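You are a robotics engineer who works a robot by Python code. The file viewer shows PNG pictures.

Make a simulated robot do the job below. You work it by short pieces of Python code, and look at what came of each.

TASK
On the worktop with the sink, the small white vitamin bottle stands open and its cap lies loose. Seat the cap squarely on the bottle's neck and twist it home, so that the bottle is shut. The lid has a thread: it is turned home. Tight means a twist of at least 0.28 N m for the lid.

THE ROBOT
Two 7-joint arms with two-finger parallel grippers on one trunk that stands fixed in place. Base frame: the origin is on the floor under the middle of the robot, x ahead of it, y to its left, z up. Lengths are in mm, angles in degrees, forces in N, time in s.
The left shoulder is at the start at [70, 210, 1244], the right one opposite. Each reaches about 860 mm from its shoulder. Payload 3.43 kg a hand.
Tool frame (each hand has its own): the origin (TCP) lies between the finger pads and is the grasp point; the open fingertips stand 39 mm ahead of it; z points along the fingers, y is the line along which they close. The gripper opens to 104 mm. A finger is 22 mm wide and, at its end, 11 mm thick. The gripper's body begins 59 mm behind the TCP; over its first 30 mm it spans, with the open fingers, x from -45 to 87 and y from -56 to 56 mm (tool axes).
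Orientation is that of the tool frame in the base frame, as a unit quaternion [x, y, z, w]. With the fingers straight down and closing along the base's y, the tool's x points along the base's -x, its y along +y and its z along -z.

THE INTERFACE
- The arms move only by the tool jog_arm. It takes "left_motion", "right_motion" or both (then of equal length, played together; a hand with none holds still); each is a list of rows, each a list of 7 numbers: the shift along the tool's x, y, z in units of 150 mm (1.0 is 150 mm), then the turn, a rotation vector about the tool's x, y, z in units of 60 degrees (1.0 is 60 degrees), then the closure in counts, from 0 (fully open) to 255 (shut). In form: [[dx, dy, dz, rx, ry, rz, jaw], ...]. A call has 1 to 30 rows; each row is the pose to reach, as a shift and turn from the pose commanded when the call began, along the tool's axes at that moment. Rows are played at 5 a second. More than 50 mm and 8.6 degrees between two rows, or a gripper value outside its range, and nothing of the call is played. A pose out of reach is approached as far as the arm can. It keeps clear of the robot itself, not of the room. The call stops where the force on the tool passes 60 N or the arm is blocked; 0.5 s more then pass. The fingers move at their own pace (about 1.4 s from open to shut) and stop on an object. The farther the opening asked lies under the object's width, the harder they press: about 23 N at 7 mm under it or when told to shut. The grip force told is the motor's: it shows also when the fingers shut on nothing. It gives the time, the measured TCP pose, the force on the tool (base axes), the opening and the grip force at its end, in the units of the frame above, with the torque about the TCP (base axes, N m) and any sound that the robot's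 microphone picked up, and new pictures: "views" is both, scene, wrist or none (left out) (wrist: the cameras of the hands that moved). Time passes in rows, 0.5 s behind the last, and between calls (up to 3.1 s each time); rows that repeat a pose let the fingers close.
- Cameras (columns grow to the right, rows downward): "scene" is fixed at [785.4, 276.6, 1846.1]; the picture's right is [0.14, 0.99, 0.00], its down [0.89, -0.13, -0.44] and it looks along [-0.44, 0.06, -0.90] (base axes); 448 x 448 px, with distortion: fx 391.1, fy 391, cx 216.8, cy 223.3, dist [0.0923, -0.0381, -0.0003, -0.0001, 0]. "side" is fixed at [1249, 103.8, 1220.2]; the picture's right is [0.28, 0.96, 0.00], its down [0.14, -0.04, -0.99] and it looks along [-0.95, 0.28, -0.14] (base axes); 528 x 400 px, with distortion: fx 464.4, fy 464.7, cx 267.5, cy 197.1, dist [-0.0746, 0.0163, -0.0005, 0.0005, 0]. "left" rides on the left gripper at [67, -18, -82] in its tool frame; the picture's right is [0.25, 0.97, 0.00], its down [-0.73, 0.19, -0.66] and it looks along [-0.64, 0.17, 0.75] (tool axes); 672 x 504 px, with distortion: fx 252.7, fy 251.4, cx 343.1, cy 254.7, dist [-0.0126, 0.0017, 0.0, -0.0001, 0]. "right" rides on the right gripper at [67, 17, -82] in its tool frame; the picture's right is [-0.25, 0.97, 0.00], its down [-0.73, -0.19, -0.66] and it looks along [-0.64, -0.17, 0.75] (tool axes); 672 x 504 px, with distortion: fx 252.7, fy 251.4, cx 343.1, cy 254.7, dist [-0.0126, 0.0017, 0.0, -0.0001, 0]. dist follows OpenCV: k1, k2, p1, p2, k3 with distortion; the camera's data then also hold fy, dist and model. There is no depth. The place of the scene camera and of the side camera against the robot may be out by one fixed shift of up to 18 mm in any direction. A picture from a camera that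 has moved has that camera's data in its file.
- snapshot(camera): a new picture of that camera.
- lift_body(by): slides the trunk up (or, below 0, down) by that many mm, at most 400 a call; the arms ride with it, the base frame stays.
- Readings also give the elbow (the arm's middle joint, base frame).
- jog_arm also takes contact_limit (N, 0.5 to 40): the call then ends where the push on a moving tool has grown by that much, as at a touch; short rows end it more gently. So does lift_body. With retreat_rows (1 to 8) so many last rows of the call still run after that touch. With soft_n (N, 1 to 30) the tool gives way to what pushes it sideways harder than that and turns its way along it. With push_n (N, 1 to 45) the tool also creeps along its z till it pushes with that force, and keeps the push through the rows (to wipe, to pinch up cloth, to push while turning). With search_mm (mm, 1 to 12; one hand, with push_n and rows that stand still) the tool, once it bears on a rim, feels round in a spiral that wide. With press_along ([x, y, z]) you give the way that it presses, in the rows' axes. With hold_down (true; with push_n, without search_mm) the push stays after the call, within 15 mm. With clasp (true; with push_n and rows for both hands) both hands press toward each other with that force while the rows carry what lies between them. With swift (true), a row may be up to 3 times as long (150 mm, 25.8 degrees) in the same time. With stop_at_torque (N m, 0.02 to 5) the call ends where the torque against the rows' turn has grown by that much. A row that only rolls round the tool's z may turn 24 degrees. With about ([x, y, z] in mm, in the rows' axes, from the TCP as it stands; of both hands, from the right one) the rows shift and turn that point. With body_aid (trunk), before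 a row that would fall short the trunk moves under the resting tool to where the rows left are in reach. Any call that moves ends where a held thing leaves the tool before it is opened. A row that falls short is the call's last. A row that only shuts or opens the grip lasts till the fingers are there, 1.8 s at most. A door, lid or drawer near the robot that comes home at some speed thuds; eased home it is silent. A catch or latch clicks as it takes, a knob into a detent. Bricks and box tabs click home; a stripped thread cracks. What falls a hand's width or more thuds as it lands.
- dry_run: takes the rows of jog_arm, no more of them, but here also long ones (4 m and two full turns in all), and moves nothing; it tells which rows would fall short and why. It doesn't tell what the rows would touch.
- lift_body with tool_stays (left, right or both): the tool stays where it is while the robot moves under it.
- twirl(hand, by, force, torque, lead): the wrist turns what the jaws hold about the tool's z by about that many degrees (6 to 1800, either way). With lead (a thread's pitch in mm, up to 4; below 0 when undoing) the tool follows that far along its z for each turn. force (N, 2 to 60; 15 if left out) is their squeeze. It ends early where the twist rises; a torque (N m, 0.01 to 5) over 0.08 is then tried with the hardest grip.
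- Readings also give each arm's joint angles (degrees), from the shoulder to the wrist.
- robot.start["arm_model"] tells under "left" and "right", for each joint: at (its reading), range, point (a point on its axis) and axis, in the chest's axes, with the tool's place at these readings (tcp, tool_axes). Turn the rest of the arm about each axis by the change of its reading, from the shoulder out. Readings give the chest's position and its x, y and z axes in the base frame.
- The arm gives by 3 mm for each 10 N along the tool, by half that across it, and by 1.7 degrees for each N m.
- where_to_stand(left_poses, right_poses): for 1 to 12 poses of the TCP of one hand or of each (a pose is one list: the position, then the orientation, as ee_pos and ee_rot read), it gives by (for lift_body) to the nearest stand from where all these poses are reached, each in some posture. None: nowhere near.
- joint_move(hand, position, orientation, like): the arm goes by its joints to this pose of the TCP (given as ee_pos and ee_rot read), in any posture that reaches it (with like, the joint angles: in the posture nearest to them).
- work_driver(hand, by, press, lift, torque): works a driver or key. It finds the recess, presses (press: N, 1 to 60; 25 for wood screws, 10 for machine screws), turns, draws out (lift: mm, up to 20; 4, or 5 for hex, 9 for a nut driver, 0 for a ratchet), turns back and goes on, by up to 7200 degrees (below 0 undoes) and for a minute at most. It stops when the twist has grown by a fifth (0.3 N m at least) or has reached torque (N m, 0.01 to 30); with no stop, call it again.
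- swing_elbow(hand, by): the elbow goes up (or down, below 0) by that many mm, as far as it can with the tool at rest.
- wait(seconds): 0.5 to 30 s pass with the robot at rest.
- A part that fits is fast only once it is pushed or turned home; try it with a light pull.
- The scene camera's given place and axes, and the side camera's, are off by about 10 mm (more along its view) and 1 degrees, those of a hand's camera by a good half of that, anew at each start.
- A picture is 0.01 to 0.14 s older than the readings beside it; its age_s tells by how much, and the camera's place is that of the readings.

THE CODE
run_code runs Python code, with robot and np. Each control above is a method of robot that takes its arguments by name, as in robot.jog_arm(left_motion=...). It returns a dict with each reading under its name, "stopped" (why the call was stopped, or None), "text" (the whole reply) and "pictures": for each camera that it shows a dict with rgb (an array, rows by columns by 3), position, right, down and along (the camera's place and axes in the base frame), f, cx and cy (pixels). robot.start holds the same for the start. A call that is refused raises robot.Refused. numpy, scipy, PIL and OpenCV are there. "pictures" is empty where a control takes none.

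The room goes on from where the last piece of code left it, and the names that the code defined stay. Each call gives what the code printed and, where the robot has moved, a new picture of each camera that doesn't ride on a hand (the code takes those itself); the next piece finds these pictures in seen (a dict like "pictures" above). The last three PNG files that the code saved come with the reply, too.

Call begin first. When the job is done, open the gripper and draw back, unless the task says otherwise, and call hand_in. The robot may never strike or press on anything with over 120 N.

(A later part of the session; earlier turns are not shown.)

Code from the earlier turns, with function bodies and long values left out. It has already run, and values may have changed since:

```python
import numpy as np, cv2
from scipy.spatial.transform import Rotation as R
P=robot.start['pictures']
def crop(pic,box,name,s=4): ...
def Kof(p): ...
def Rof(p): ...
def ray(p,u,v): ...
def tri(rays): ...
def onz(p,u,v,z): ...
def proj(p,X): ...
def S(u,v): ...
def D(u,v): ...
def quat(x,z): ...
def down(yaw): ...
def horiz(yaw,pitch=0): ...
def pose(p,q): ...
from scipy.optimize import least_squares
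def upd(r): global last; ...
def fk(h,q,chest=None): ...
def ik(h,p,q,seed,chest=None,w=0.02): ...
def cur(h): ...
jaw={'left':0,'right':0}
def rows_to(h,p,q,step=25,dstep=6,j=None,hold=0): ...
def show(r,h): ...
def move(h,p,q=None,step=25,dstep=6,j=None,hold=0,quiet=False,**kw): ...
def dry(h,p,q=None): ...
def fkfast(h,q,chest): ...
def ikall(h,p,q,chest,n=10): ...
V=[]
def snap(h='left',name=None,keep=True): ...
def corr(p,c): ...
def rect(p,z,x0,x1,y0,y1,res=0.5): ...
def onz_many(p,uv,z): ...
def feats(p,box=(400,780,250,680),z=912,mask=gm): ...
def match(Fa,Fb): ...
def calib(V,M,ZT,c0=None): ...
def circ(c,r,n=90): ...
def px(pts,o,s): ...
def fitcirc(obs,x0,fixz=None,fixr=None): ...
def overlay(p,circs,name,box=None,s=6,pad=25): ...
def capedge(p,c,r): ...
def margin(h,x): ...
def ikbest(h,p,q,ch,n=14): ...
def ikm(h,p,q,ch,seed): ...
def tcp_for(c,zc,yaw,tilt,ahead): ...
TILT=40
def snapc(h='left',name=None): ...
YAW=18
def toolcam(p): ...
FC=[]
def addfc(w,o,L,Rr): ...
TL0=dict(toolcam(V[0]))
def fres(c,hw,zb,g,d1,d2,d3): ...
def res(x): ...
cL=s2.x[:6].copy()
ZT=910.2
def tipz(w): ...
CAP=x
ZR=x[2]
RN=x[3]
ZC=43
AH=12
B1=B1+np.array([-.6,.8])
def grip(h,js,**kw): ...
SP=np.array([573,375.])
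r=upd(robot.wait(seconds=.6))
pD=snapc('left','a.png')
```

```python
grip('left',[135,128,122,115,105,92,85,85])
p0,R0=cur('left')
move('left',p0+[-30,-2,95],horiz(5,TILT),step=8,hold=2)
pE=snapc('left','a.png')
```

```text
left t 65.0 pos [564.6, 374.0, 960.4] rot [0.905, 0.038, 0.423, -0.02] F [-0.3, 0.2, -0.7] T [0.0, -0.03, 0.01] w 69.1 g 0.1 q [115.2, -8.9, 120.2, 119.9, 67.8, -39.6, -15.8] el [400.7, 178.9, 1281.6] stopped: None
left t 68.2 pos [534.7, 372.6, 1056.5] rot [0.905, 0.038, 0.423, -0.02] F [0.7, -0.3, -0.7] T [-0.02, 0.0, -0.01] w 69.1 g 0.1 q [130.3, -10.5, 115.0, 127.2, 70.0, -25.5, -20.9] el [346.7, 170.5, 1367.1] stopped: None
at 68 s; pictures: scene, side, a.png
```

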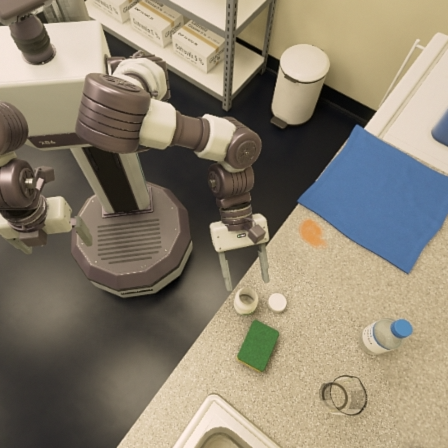

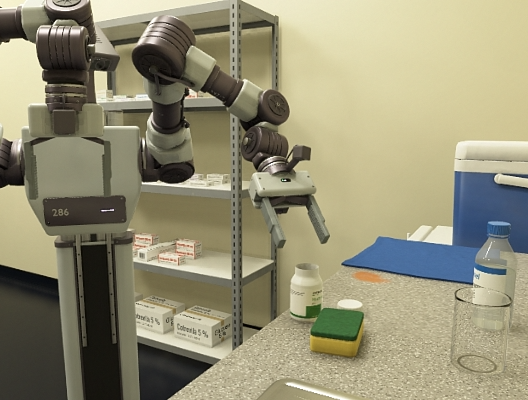

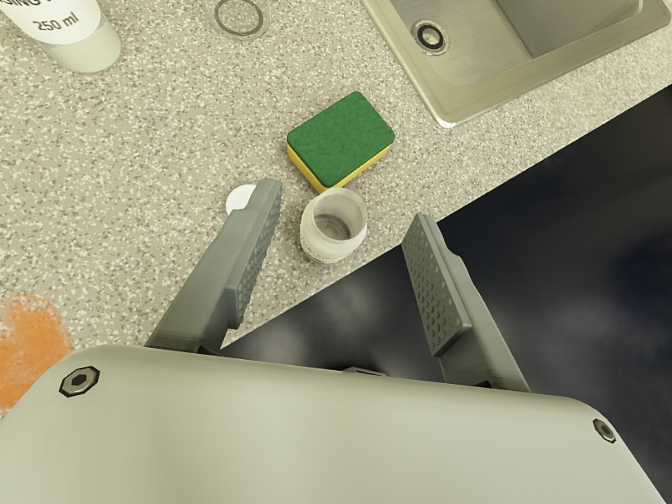

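```python
dry('left',[560,440,1070],down(-170))
move('left',[560,440,1070],down(-170),dstep=5)
move('left',[580,452,1050],down(-95),j=110,hold=2)
pF=snapc('left','a.png')
x,e=fitcirc([(pF,capedge(pF,CAP[:3],21))],CAP,fixz=CAP[2]);print(x,e)
overlay(pF,[(CAP[:3],21.4),([*SP,ZR],RN)],'b.png',s=5);
```

```text
every row is in reach
left t 70.9 pos [560.9, 440.8, 1069.1] rot [0.996, 0.089, 0.001, 0.003] F [0.4, -0.4, -0.5] T [-0.01, -0.01, -0.02] w 69.1 g 0.1 q [127.3, 8.8, 124.3, 63.8, 71.3, 49.8, 30.8] el [356.2, 289.3, 1345.4] stopped: None
left t 74.0 pos [579.2, 451.2, 1050.3] rot [0.738, 0.675, -0.002, -0.001] F [-0.1, -0.2, -0.1] T [0.02, -0.02, -0.03] w 59.2 g 0.1 q [129.5, 13.4, 140.1, 64.4, 47.3, 58.8, 91.7] el [347.1, 313.0, 1345.8] stopped: None
[579.27 451.51 925.25  21.32] 0.6534468868732781
at 74 s; pictures: scene, side, a.png, b.png
```

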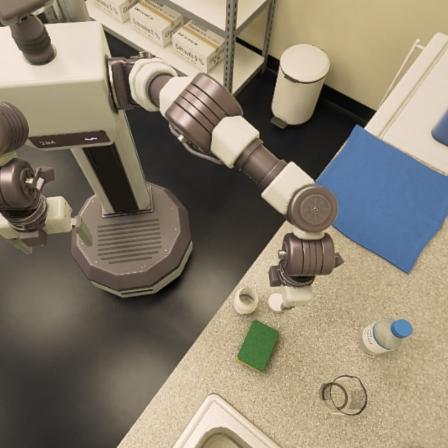

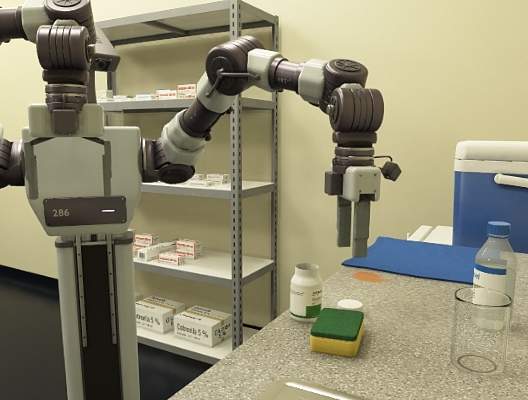

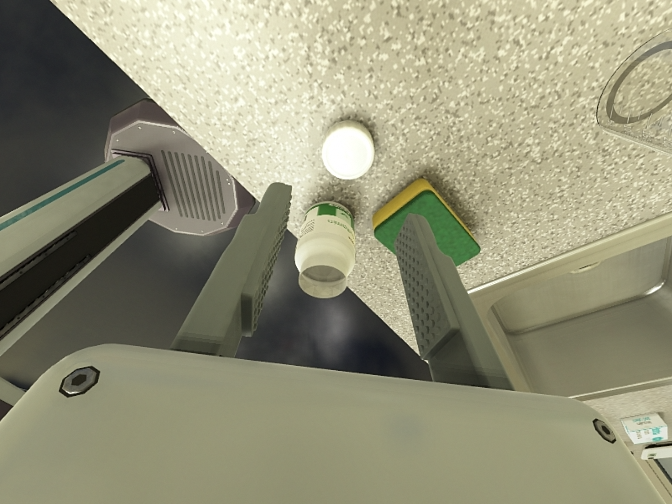

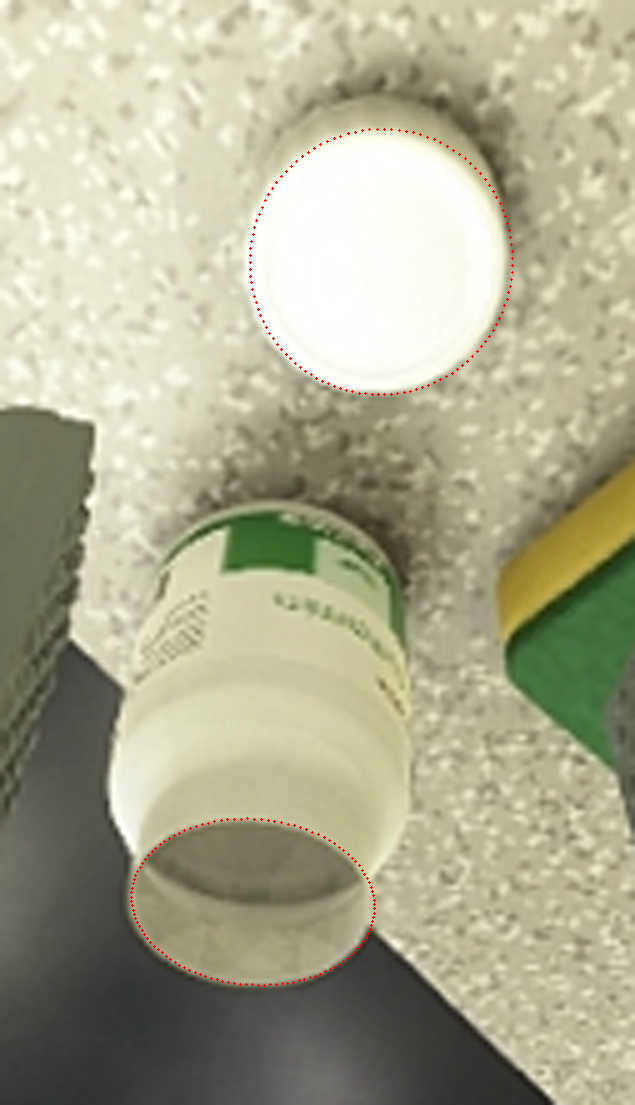

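```python
for yaw in (80,160,238):
    move('right',[460,30,1130],down(yaw),dstep=7,j=75)
RY=59;RT=3
dry('right',[470,170,1030],horiz(RY,RT))
```

```text
right t 77.6 pos [457.8, 28.4, 1129.8] rot [-0.642, 0.767, -0.001, -0.003] F [0.5, -0.7, -0.8] T [0.01, 0.0, 0.01] w 72.8 g 0.0 q [143.3, -1.6, -118.5, 90.1, -59.5, 53.2, 102.8] el [292.3, -172.2, 1420.2] stopped: None
right t 80.4 pos [460.1, 29.2, 1130.0] rot [0.985, -0.171, -0.001, 0.0] F [0.1, -0.5, 0.9] T [0.02, -0.02, 0.03] w 72.8 g 0.1 q [148.9, -4.2, -128.9, 92.2, -41.6, 56.8, 30.6] el [268.7, -159.3, 1436.2] stopped: None
right t 83.3 pos [460.9, 29.3, 1129.1] rot [0.875, 0.484, 0.002, 0.001] F [-0.5, -0.1, -0.4] T [-0.02, -0.03, 0.02] w 72.8 g 0.1 q [149.0, -4.1, -128.9, 92.8, -41.4, 56.3, -46.5] el [270.6, -160.5, 1437.7] stopped: None
every row is in reach
at 83 s; pictures: scene, side
```

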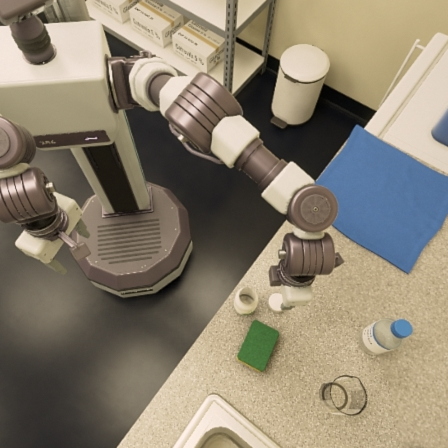

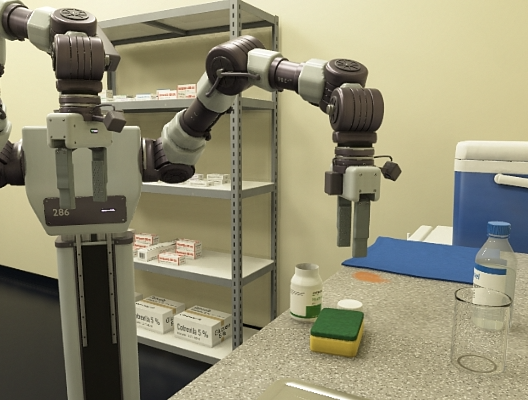

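```python
cR=np.zeros(6)
move('right',[480,200,1020],horiz(RY,RT+10),dstep=5)
pR0=snapc('right','a.png')
dry('right',tcp_for(SP,ZT+42,RY,RT,12),horiz(RY,RT))
move('right',tcp_for(SP,ZT+42,RY,RT,110),horiz(RY,RT),step=15,hold=2)
pR1=snapc('right','b.png')
```

```text
right t 87.0 pos [479.4, 201.7, 1021.1] rot [0.681, 0.383, 0.544, -0.306] F [0.7, 1.3, 0.9] T [-0.05, 0.03, 0.0] w 72.8 g 0.1 q [102.8, 6.6, -121.5, 116.9, 15.4, -46.5, -78.6] el [415.7, -226.5, 1212.2] stopped: None
every row is in reach
right t 89.1 pos [517.4, 281.7, 958.2] rot [0.632, 0.36, 0.595, -0.342] F [-0.3, -0.5, 0.6] T [-0.01, -0.01, -0.01] w 72.8 g 0.1 q [84.3, -4.6, -123.4, 91.0, 33.5, -36.1, -95.4] el [418.0, -157.1, 1096.8] stopped: None
at 89 s; pictures: scene, side, a.png, b.png
```

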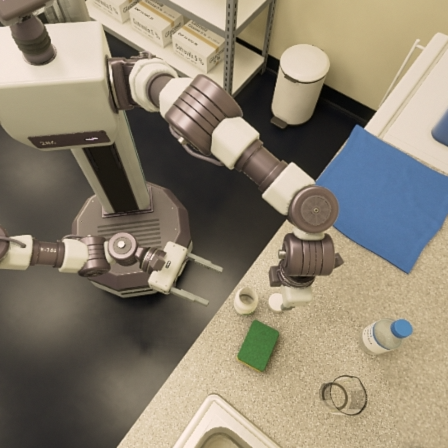

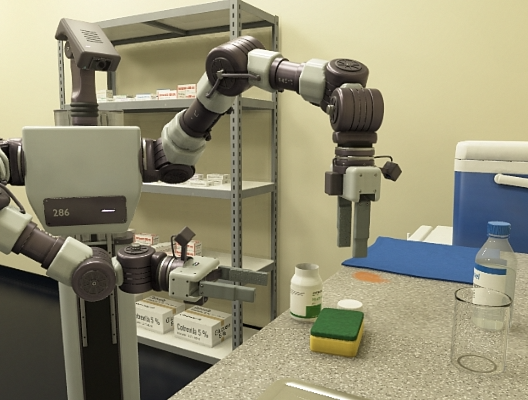

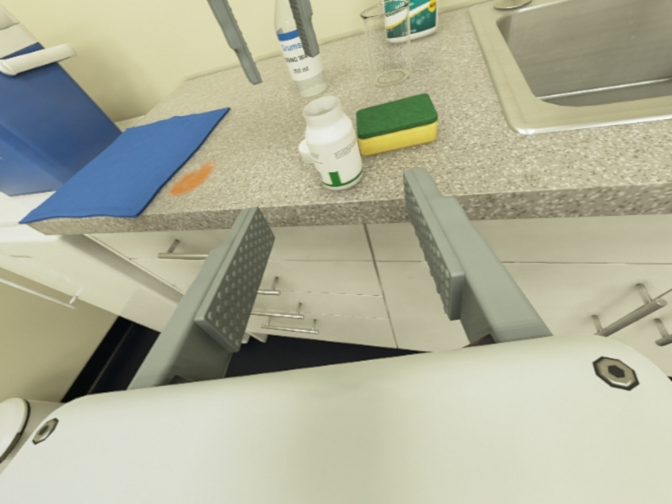

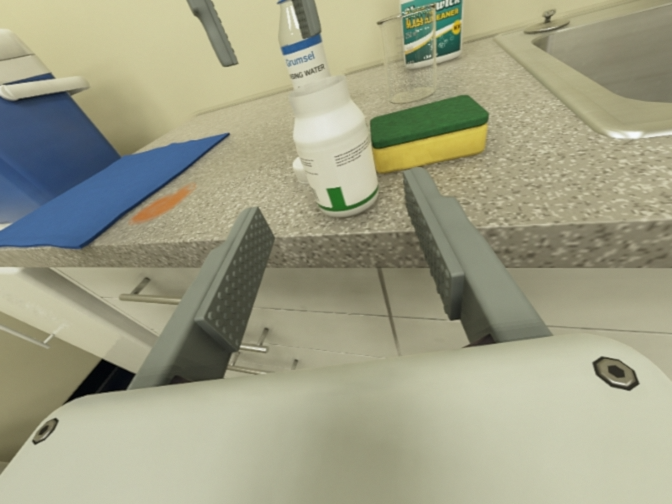

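```python
crop(pR1,(170,150,510,370),'a.png',4)
crop(P['right'],(150,140,530,370),'b.png',4)
```

```text
at 89 s; pictures: a.png, b.png
```

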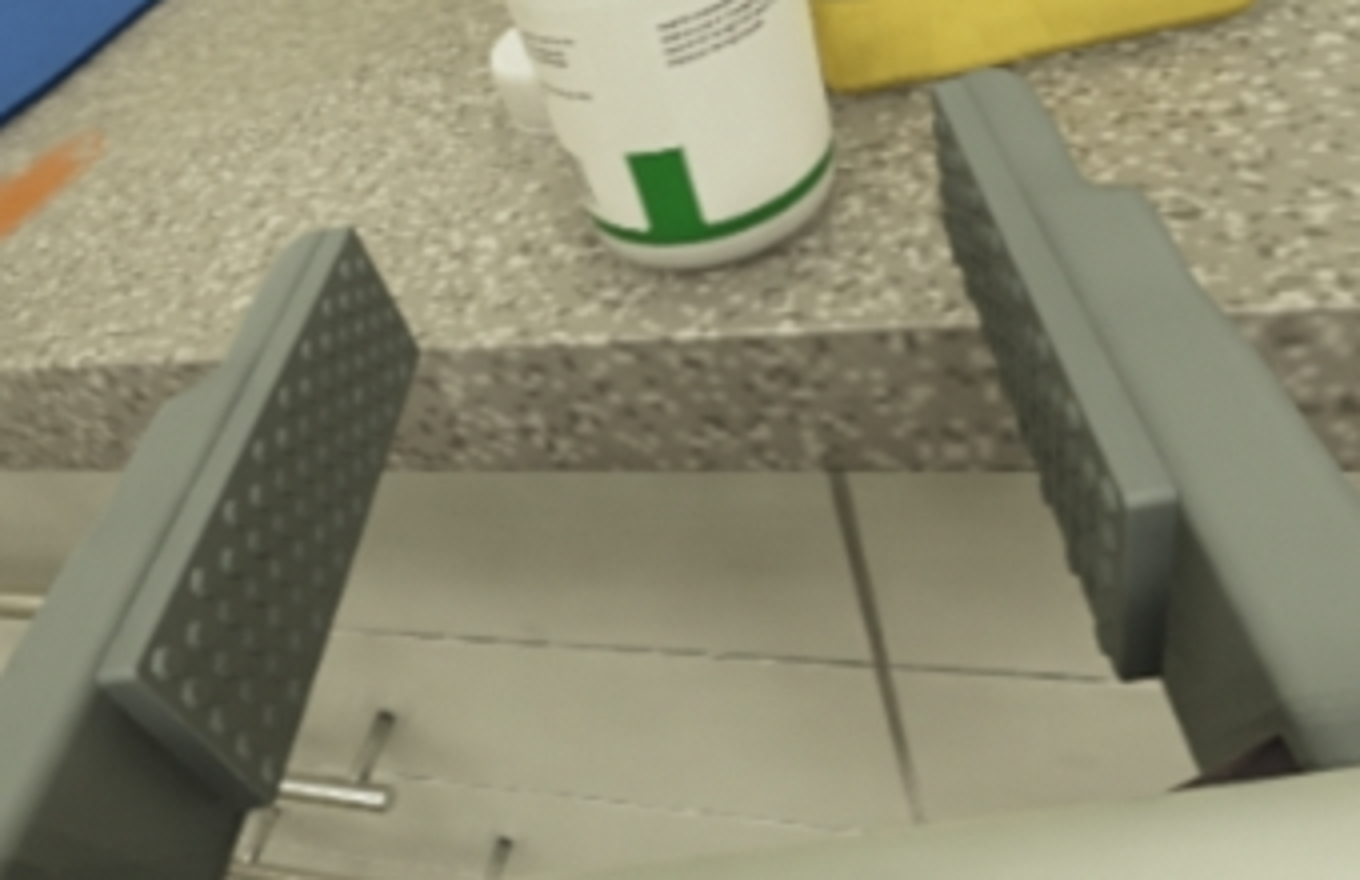

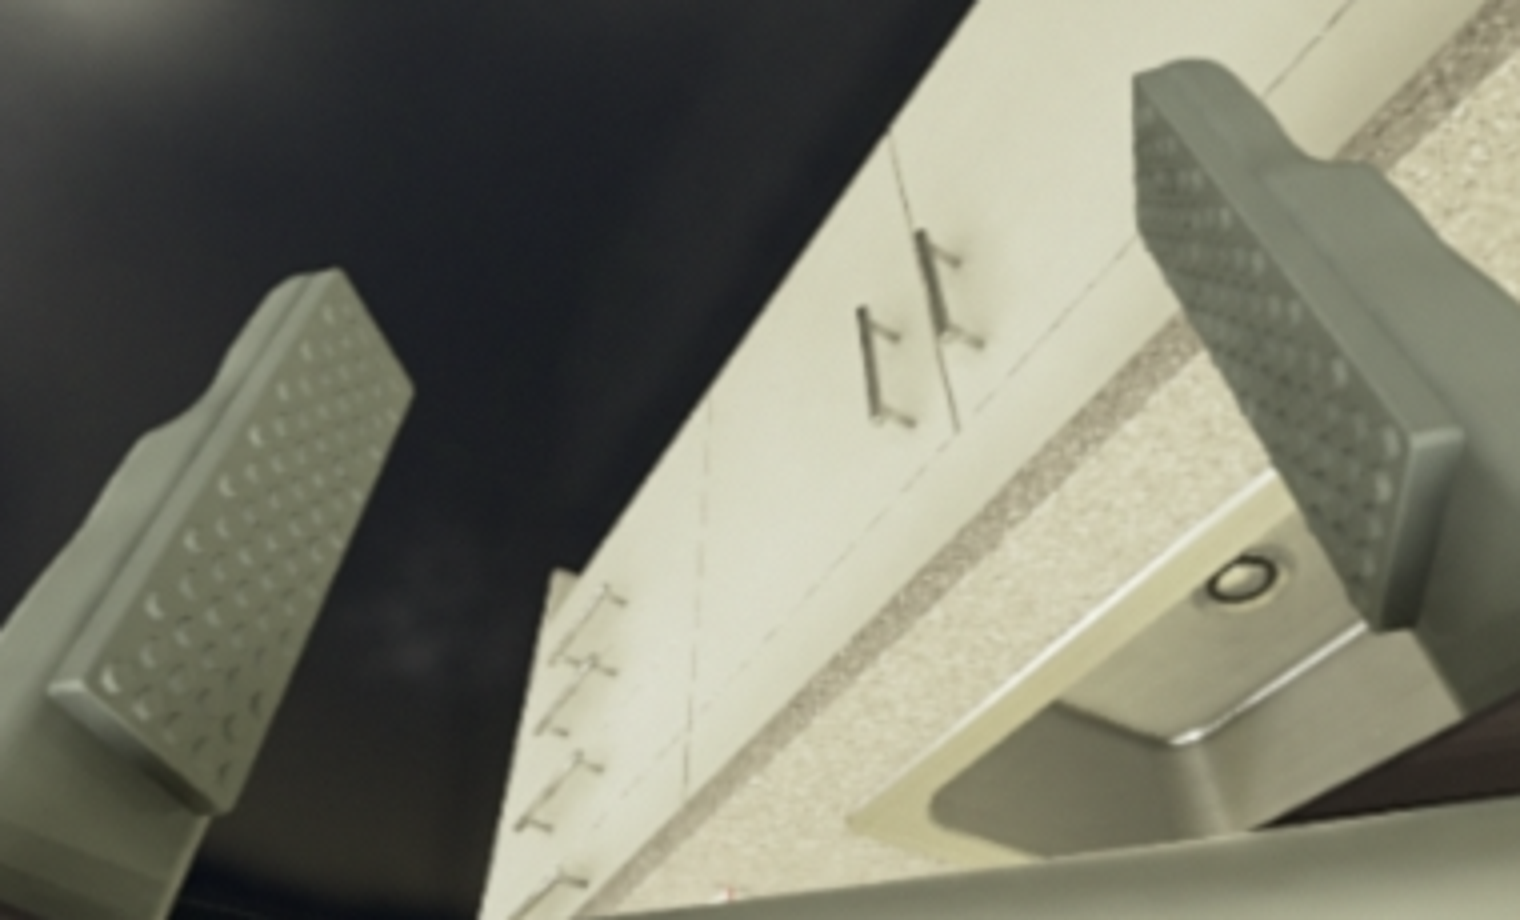

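```python
FCL=FC;FC=[]
addfc(72.8,(170,150),dict(tn=(353,228),tf=(420,351),bn=(135,682),bf=(272,804)),dict(tn=(932,88),bn=(1127,500),bf=(1122,680)))
addfc(103.9,(150,140),dict(tn=(340,267),tf=(416,390),bn=(87,688),bf=(230,812)),dict(tn=(1132,77),tf=(1137,232),bn=(1410,440),bf=(1376,632)))
FCR=FC
TR0=toolcam(V[-1])
for k in('position','right','down','along'): TR0[k]=np.mean([toolcam(p)[k] for p in V[-2:]],0)
def fresR(c):
    T=corr(TR0,c)
    X=[[10.65 if k[1]=='n' else -10.65,s*(w/2+1.03),(39 if k[0]=='t' else -30.3)-.183*(104.2-w)] for w,s,k,uv in FCR]
    return (proj(T,X)-np.array([f[3] for f in FCR])).ravel()
s=least_squares(lambda x:np.r_[fresR(x)/.5,x[:3]/5,x[3:6]/.6],np.zeros(6));print(s.x,np.sqrt(np.mean(fresR(s.x)**2)),corr(TR0,s.x)['position'])
cR=s.x
pR1=corr(V[-1],cR)
overlay(pR1,[([*SP,ZR],RN),([*SP,ZT+4],26.3),([*SP,ZT+60],26.3)],'a.png',s=5);
```

```text
[5.51 1.35 0.43 0.24 0.48 0.23] 0.5960088188479455 [ 64.41  21.09 -83.  ]
at 89 s; pictures: a.png
```

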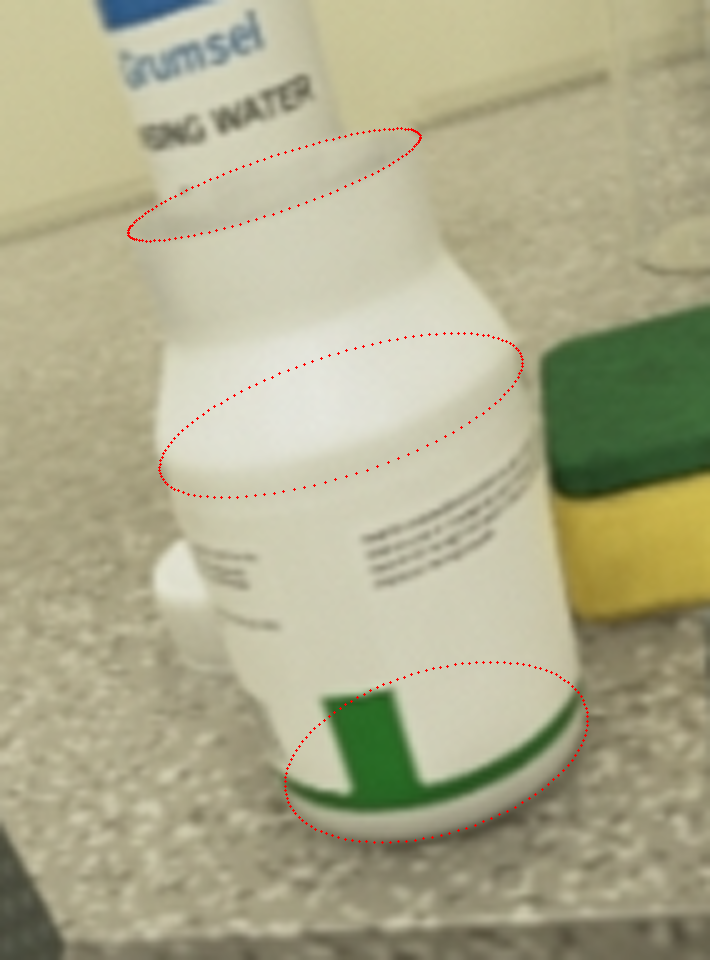

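```python
SPR=SP+np.array([-.6,.4])
r=move('right',tcp_for(SPR,ZT+42,RY,RT,50),horiz(RY,RT),step=5,hold=1,contact_limit=4)
pR2=snapc('right','a.png')
if r['stopped'] is None:
    r=move('right',tcp_for(SPR,ZT+42,RY,RT,12),horiz(RY,RT),step=4,hold=2,contact_limit=4)
pR2=snapc('right','b.png')
overlay(pR2,[([*SP,ZR],RN),([*SP,ZT+4],26.3),([*SP,ZT+60],26.3)],'c.png',s=4);
pF=snapc('left','a.png')
```

```text
right t 92.0 pos [545.8, 330.7, 955.3] rot [0.633, 0.355, 0.6, -0.337] F [-0.2, 0.6, 0.3] T [-0.01, -0.02, 0.01] w 72.8 g 0.0 q [81.6, -11.9, -120.0, 75.4, 26.8, -30.6, -89.8] el [405.2, -112.0, 1079.8] stopped: None
right t 95.6 pos [566.8, 367.3, 953.1] rot [0.628, 0.358, 0.602, -0.34] F [-0.1, 0.2, 0.2] T [0.0, 0.01, 0.01] w 72.8 g 0.0 q [77.7, -17.5, -116.7, 61.4, 23.1, -22.7, -89.2] el [392.1, -78.4, 1065.8] stopped: None
at 96 s; pictures: scene, side, b.png, c.png, a.png
```

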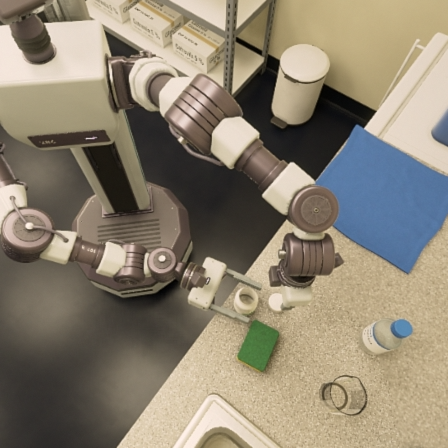

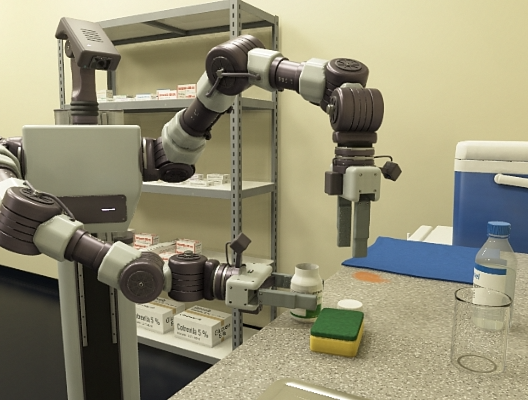

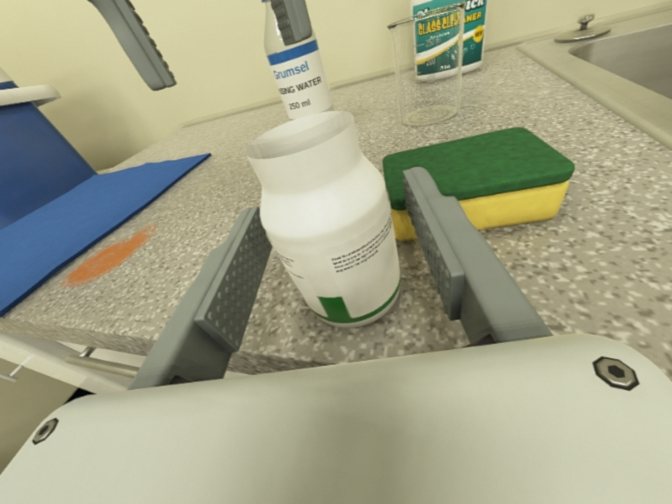

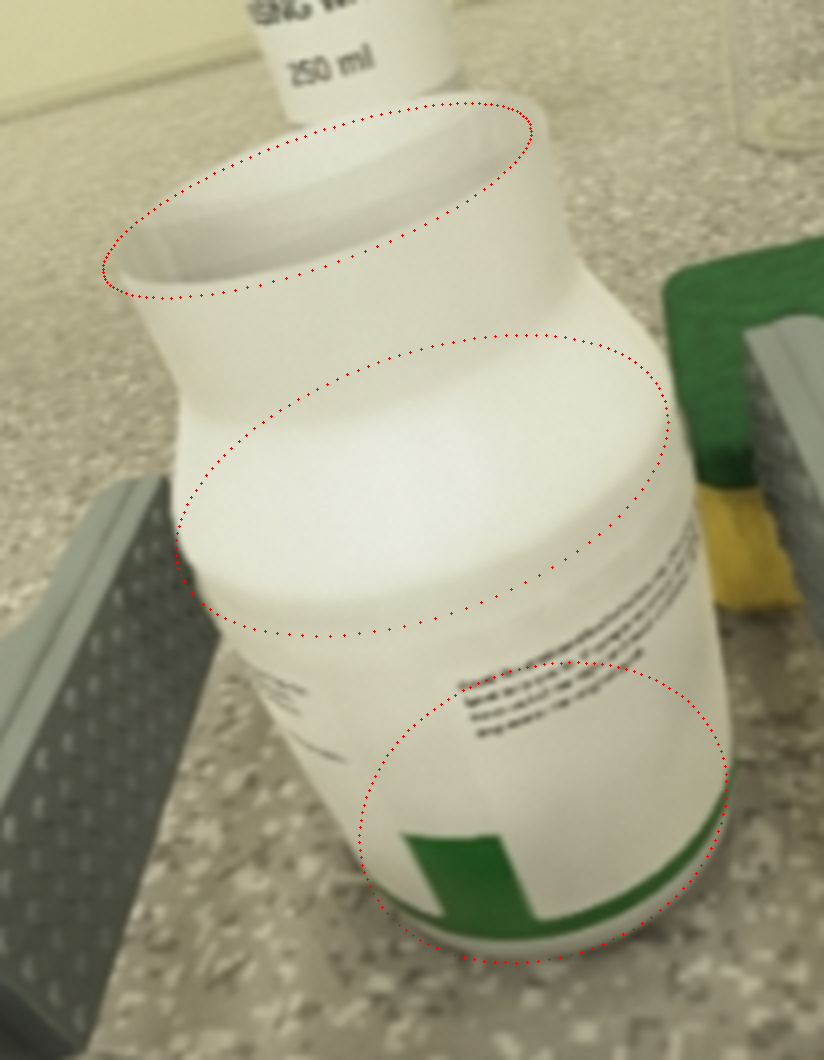

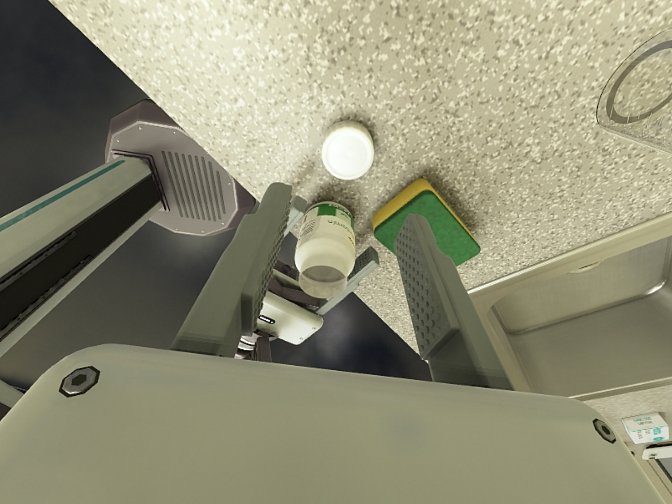

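```python
def rel(h,d=(0,0,0),rv=(0,0,0),n=1,hold=1,quiet=False,**kw):
    rows=[[float(a) for a in np.r_[np.array(d)*k/n/150,np.array(rv)*k/n/60]]+[jaw[h]] for k in range(1,n+1)]
    rows+= [rows[-1]]*hold
    r=upd(robot.jog_arm(**{h+'_motion':rows},**kw))
    if not quiet: show(r,h)
    return r
rel('right',(0,2,0),n=2)
grip('right',[95,108,116,122,128,134,140,148,155,155])
pR3=snapc('right','a.png')
r=upd(robot.wait(seconds=1));show(r,'right');print(r['right_mean force'])
```

```text
right t 96.3 pos [568.0, 365.9, 952.2] rot [0.628, 0.357, 0.603, -0.34] F [0.7, -0.7, -0.6] T [-0.01, 0.03, -0.02] w 72.8 g 0.1 q [77.6, -17.4, -116.8, 61.4, 23.2, -22.5, -89.2] el [391.3, -78.3, 1065.1] stopped: None
right t 99.3 pos [567.0, 365.8, 953.4] rot [0.629, 0.358, 0.6, -0.34] F [0.6, -0.5, 1.3] T [0.04, -0.02, 0.01] w 50.6 g 22.6 q [77.9, -17.3, -116.5, 61.6, 22.6, -22.5, -88.9] el [391.3, -80.2, 1063.3] stopped: None
right t 100.3 pos [567.2, 365.5, 953.4] rot [0.63, 0.358, 0.6, -0.34] F [0.1, -0.3, 1.9] T [0.02, -0.02, 0.0] w 50.6 g 21.8 q [77.9, -17.3, -116.5, 61.6, 22.6, -22.5, -88.9] el [391.3, -80.2, 1063.3] stopped: None
[-0.22, 0.31, 1.08]
at 100 s; pictures: scene, side, a.png
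```

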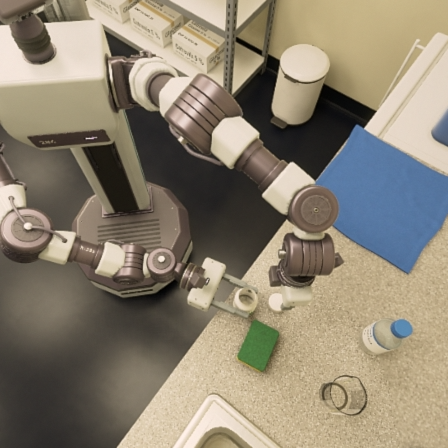

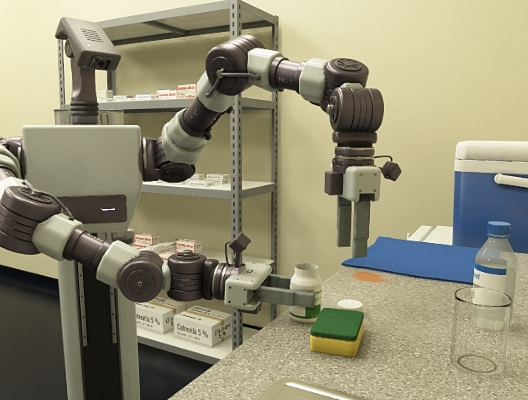

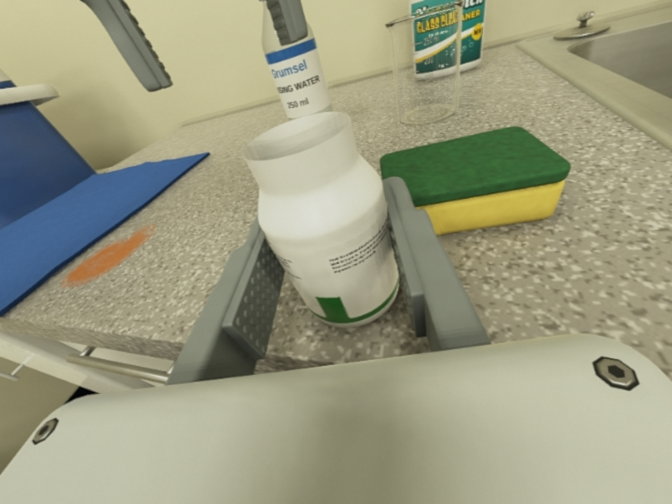

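```python
dry('left',[*SP,1030],down(-95))
move('left',[*SP,1050],down(-95),step=12,hold=2)
pG=snapc('left','a.png')
crop(pG,(280,150,420,290),'b.png',7)
print(proj(pG,[*SP,ZR]))
```

```text
every row is in reach
left t 102.3 pos [573.1, 375.5, 1049.1] rot [0.738, 0.675, 0.001, 0.0] F [-0.1, -0.3, 0.1] T [-0.01, 0.0, 0.02] w 59.2 g 0.0 q [128.7, 0.1, 130.7, 74.3, 61.1, 47.3, 102.2] el [359.2, 232.4, 1356.0] stopped: None
[[347.52 198.  ]]
at 102 s; pictures: scene, side, a.png, b.png
```

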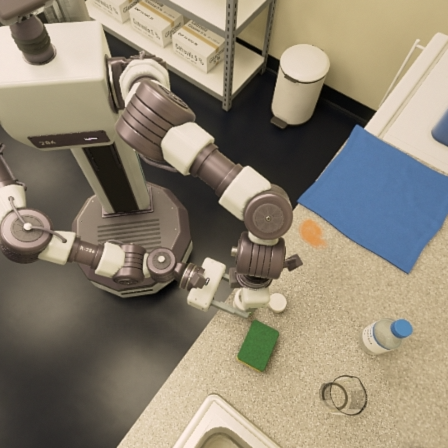

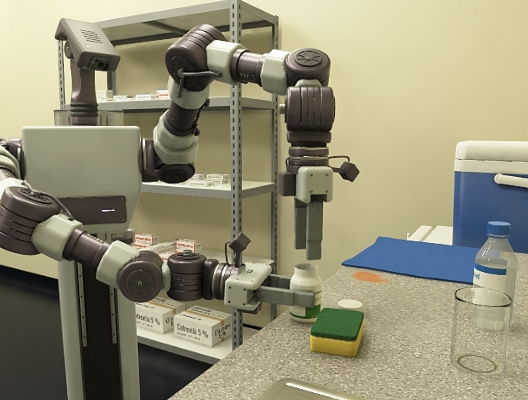

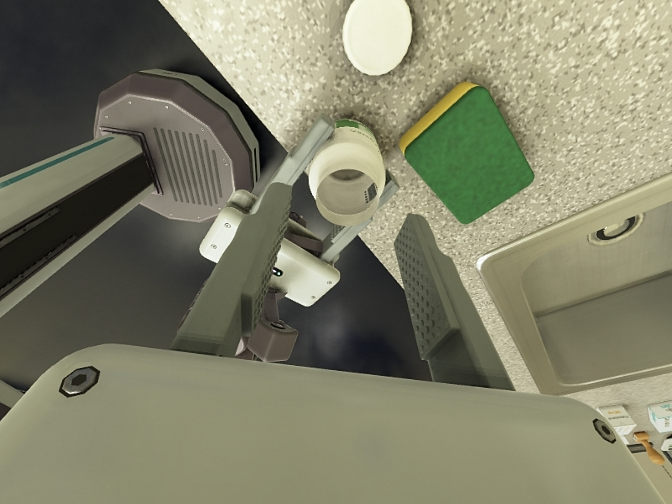

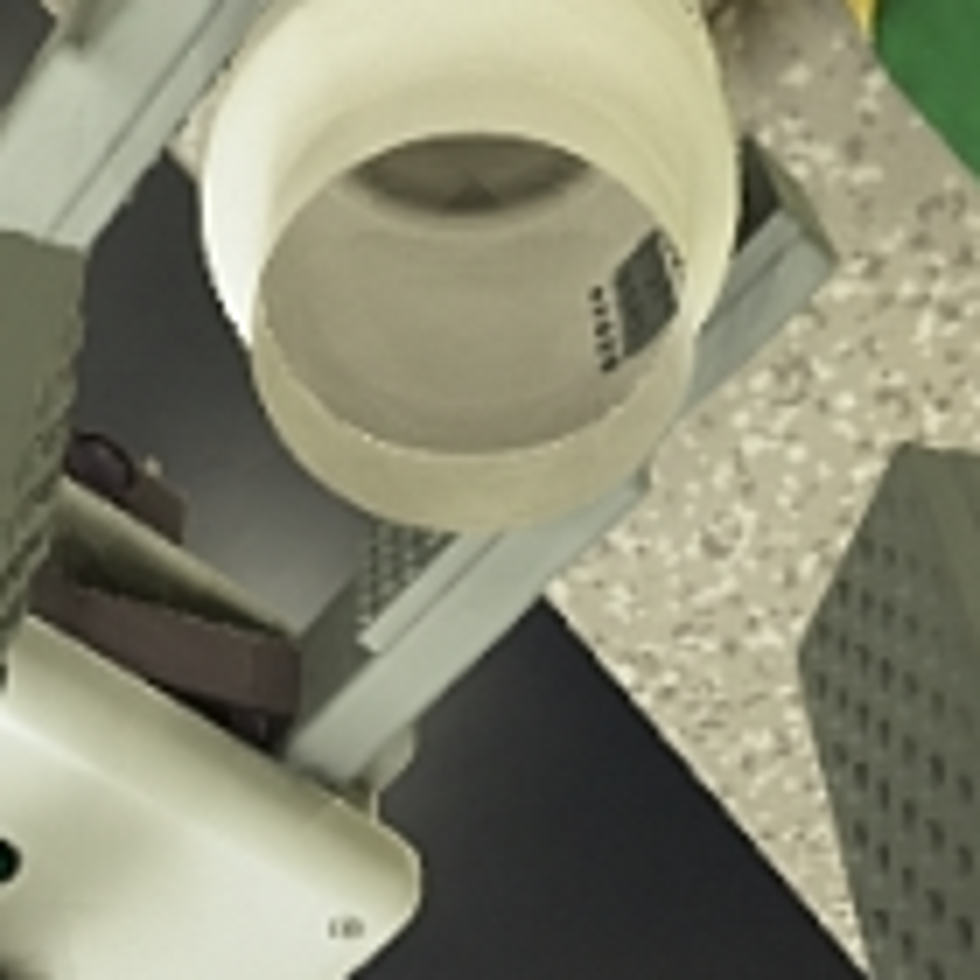

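```python
rimG=px([(251,335),(280,230),(360,160),(480,130),(590,160),(665,235),(695,335),(665,435),(590,503),(480,530),(370,507),(285,435)],(280,150),7)
print(fitcirc([(pG,rimG)],[*SP,ZR,RN],fixz=ZR), fitcirc([(pG,rimG)],[*SP,ZR,RN],fixr=RN))
move('left',[*SP,1050],down(-185),hold=2); pH=snapc('left'); crop(pH,(280,130,420,270),'a.png',7)
move('left',[*SP,1050],down(-270),hold=2); pI=snapc('left'); crop(pI,(280,130,420,270),'b.png',7)
```

```text
(array([572.92, 374.21, 998.17,  18.86]), np.float64(0.224832214621479)) (array([573.11, 373.22, 996.3 ,  19.12]), np.float64(0.22483224534573096))
left t 105.9 pos [573.7, 375.5, 1052.7] rot [0.999, -0.043, 0.001, 0.001] F [0.7, -0.6, 0.1] T [-0.01, 0.0, 0.02] w 59.2 g 0.1 q [124.3, -1.3, 120.8, 69.5, 75.0, 41.9, 20.6] el [376.4, 229.6, 1333.1] stopped: None
left t 109.5 pos [570.9, 375.3, 1048.6] rot [-0.707, 0.708, 0.0, -0.001] F [0.3, 0.1, 0.3] T [0.04, 0.01, 0.0] w 59.2 g 0.1 q [124.9, -1.5, 122.7, 71.1, 72.0, 42.8, -66.4] el [371.4, 226.9, 1334.6] stopped: None
at 109 s; pictures: scene, side, a.png, b.png
```

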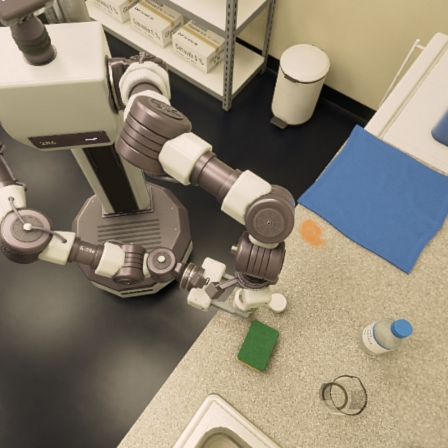

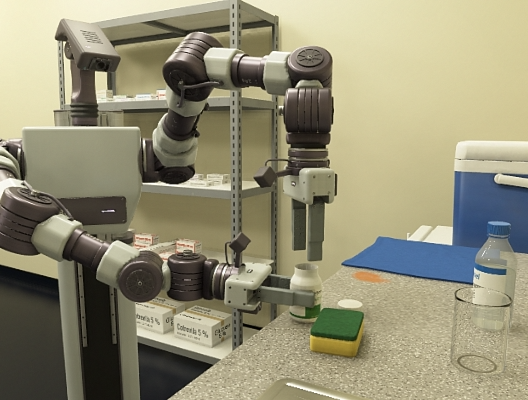

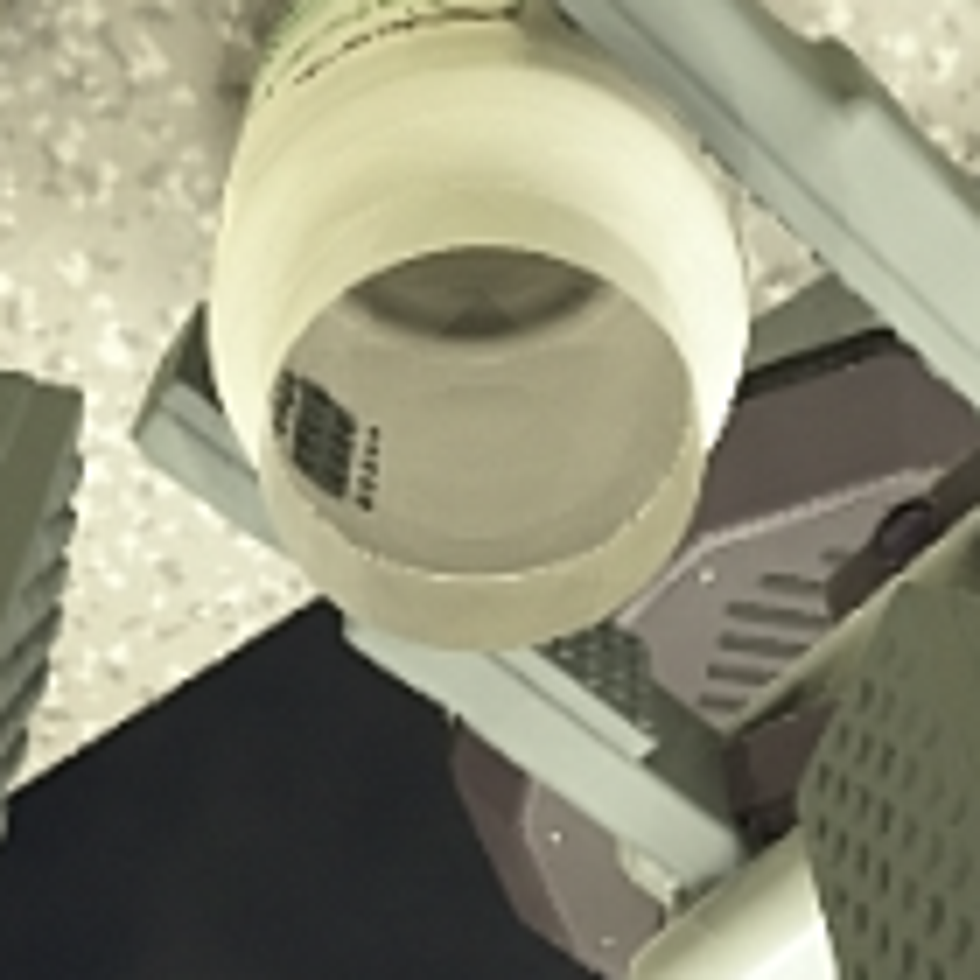

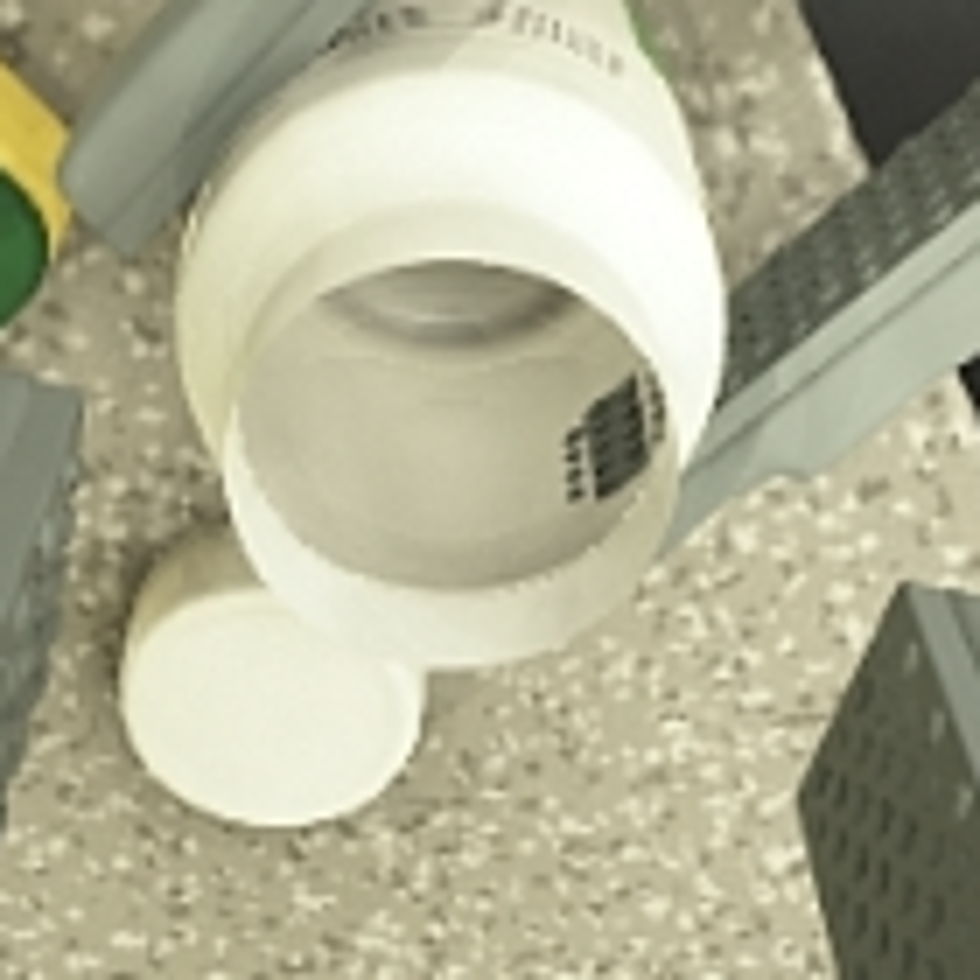

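```python
rimH=px([(260,445),(290,345),(375,272),(485,244),(595,275),(670,350),(702,445),(675,550),(595,622),(480,652),(370,624),(292,552)],(280,130),7)
rimI=px([(224,465),(255,365),(335,290),(450,258),(565,287),(645,360),(680,465),(650,565),(570,637),(450,668),(335,637),(255,562)],(280,130),7)
print(fitcirc([(pG,rimG),(pH,rimH),(pI,rimI)],[*SP,ZR,RN]))
TL=corr(TL0,cL);TR=corr(TR0,cR)
for p,rm in((pG,rimG),(pH,rimH),(pI,rimI)):
    x,e=fitcirc([(TL,rm)],[0,0,52,19],fixr=19.1)
    print(fitcirc([(p,rm)],[*SP,ZR,RN],fixr=19.1)[0],'tool',x,'->',p['tcp']+R.from_quat(p['rot']).apply(x[:3]),p['tcp'])
move('left',[*SP,1050],down(-180))
move('left',[*SP,1050],down(-95))
move('left',[580,451.5,1030],down(-95),step=12)
move('left',[580,451.5,975],down(-95),step=8,hold=2)
pJ=snapc('left','a.png')
```

```text
(array([573.88, 374.  , 996.86,  19.11]), np.float64(0.7976525928235794))
[573.1  373.28 996.42  19.12] tool [-1.46  0.6  53.41 19.  ] -> [573.65 374.06 995.69] [ 573.1  375.5 1049.1]
[574.09 374.2  996.35  19.12] tool [ 0.08  0.86 54.69 19.  ] -> [573.81 374.52 998.01] [ 573.7  375.5 1052.7]
[574.38 373.77 997.9   19.12] tool [-0.2  -1.58 51.3  19.  ] -> [572.41 375.43 997.3 ] [ 570.9  375.3 1048.6]
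left t 113.1 pos [572.9, 374.4, 1048.8] rot [1.0, 0.001, 0.002, -0.003] F [0.7, 0.2, 1.0] T [0.02, -0.02, 0.0] w 59.2 g 0.0 q [128.6, -0.4, 130.7, 74.7, 60.7, 46.9, 17.3] el [356.3, 229.1, 1350.9] stopped: None
left t 116.5 pos [574.8, 376.3, 1049.8] rot [0.738, 0.675, -0.003, 0.0] F [0.8, -0.6, -0.2] T [0.0, 0.01, -0.03] w 59.2 g 0.0 q [129.0, 0.7, 132.1, 73.7, 60.3, 48.7, 102.4] el [355.7, 235.0, 1351.9] stopped: None
left t 118.4 pos [579.4, 449.5, 1029.6] rot [0.737, 0.676, 0.002, 0.001] F [-0.6, -0.1, 0.5] T [0.02, -0.01, 0.02] w 59.2 g 0.1 q [124.9, 11.4, 132.1, 63.1, 59.3, 51.5, 99.3] el [362.4, 300.6, 1323.9] stopped: None
left t 120.4 pos [580.7, 452.9, 975.1] rot [0.736, 0.677, -0.001, -0.002] F [-0.4, -0.2, -0.2] T [0.01, 0.03, 0.01] w 59.2 g 0.0 q [119.1, 10.6, 131.3, 65.1, 57.1, 44.9, 96.8] el [380.8, 300.3, 1298.7] stopped: None
at 120 s; pictures: scene, side, a.png
```

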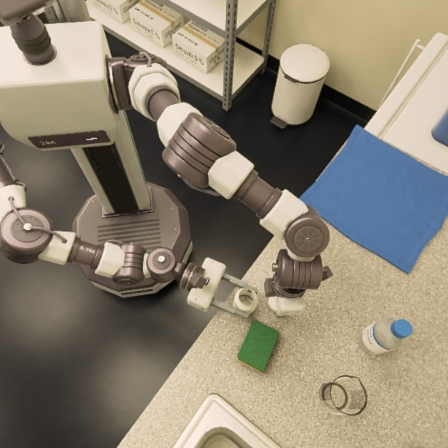

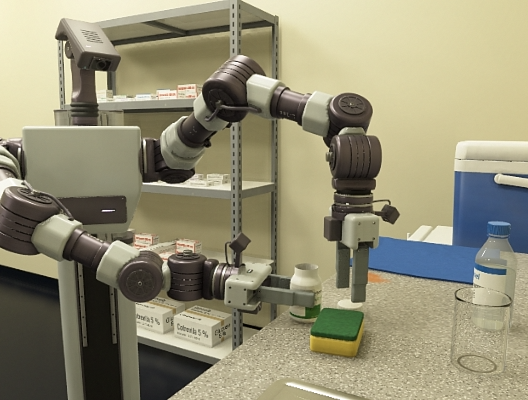

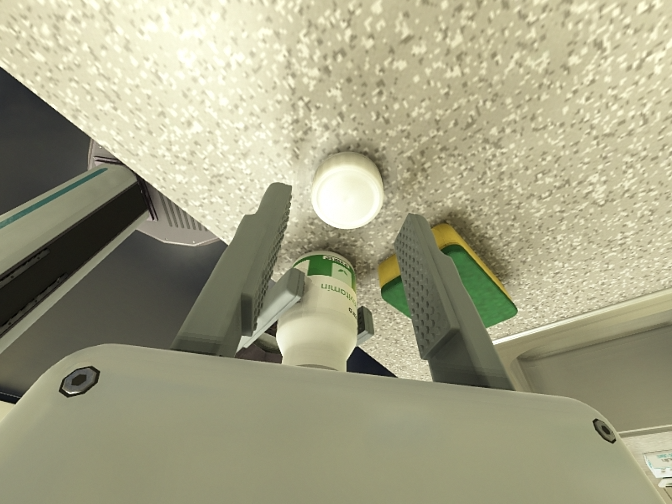

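```python
RIM=np.array([573.9,374.0,997.0])
print(np.mean([toolcam(p)['position'] for p in V if p['hand']=='left'],0),np.median([toolcam(p)['position'] for p in V if p['hand']=='left'],0))
def tcp_from_pic(p):
    T=TL if p['hand']=='left' else TR
    Rm=Rof(p).T@Rof(T); U,_,Vt=np.linalg.svd(Rm);Rm=U@Vt
    return p['position']-Rm@T['position'],R.from_matrix(Rm)
t,Rr=tcp_from_pic(pJ);print(t,Rr.as_quat(),pJ['tcp'])
crop(pJ,(295,140,400,245),'a.png',9)
overlay(pJ,[([580.1,451.5,926],21.4),([580.1,451.5,ZT],21.5)],'b.png',s=9,box=(295,140,400,245));
```

```text
[ 66.71 -17.23 -81.76] [ 66.56 -17.19 -81.99]
[579.23 453.04 976.24] [ 0.74  0.68 -0.   -0.  ] [580.7 452.9 975.1]
at 120 s; pictures: a.png, b.png
```

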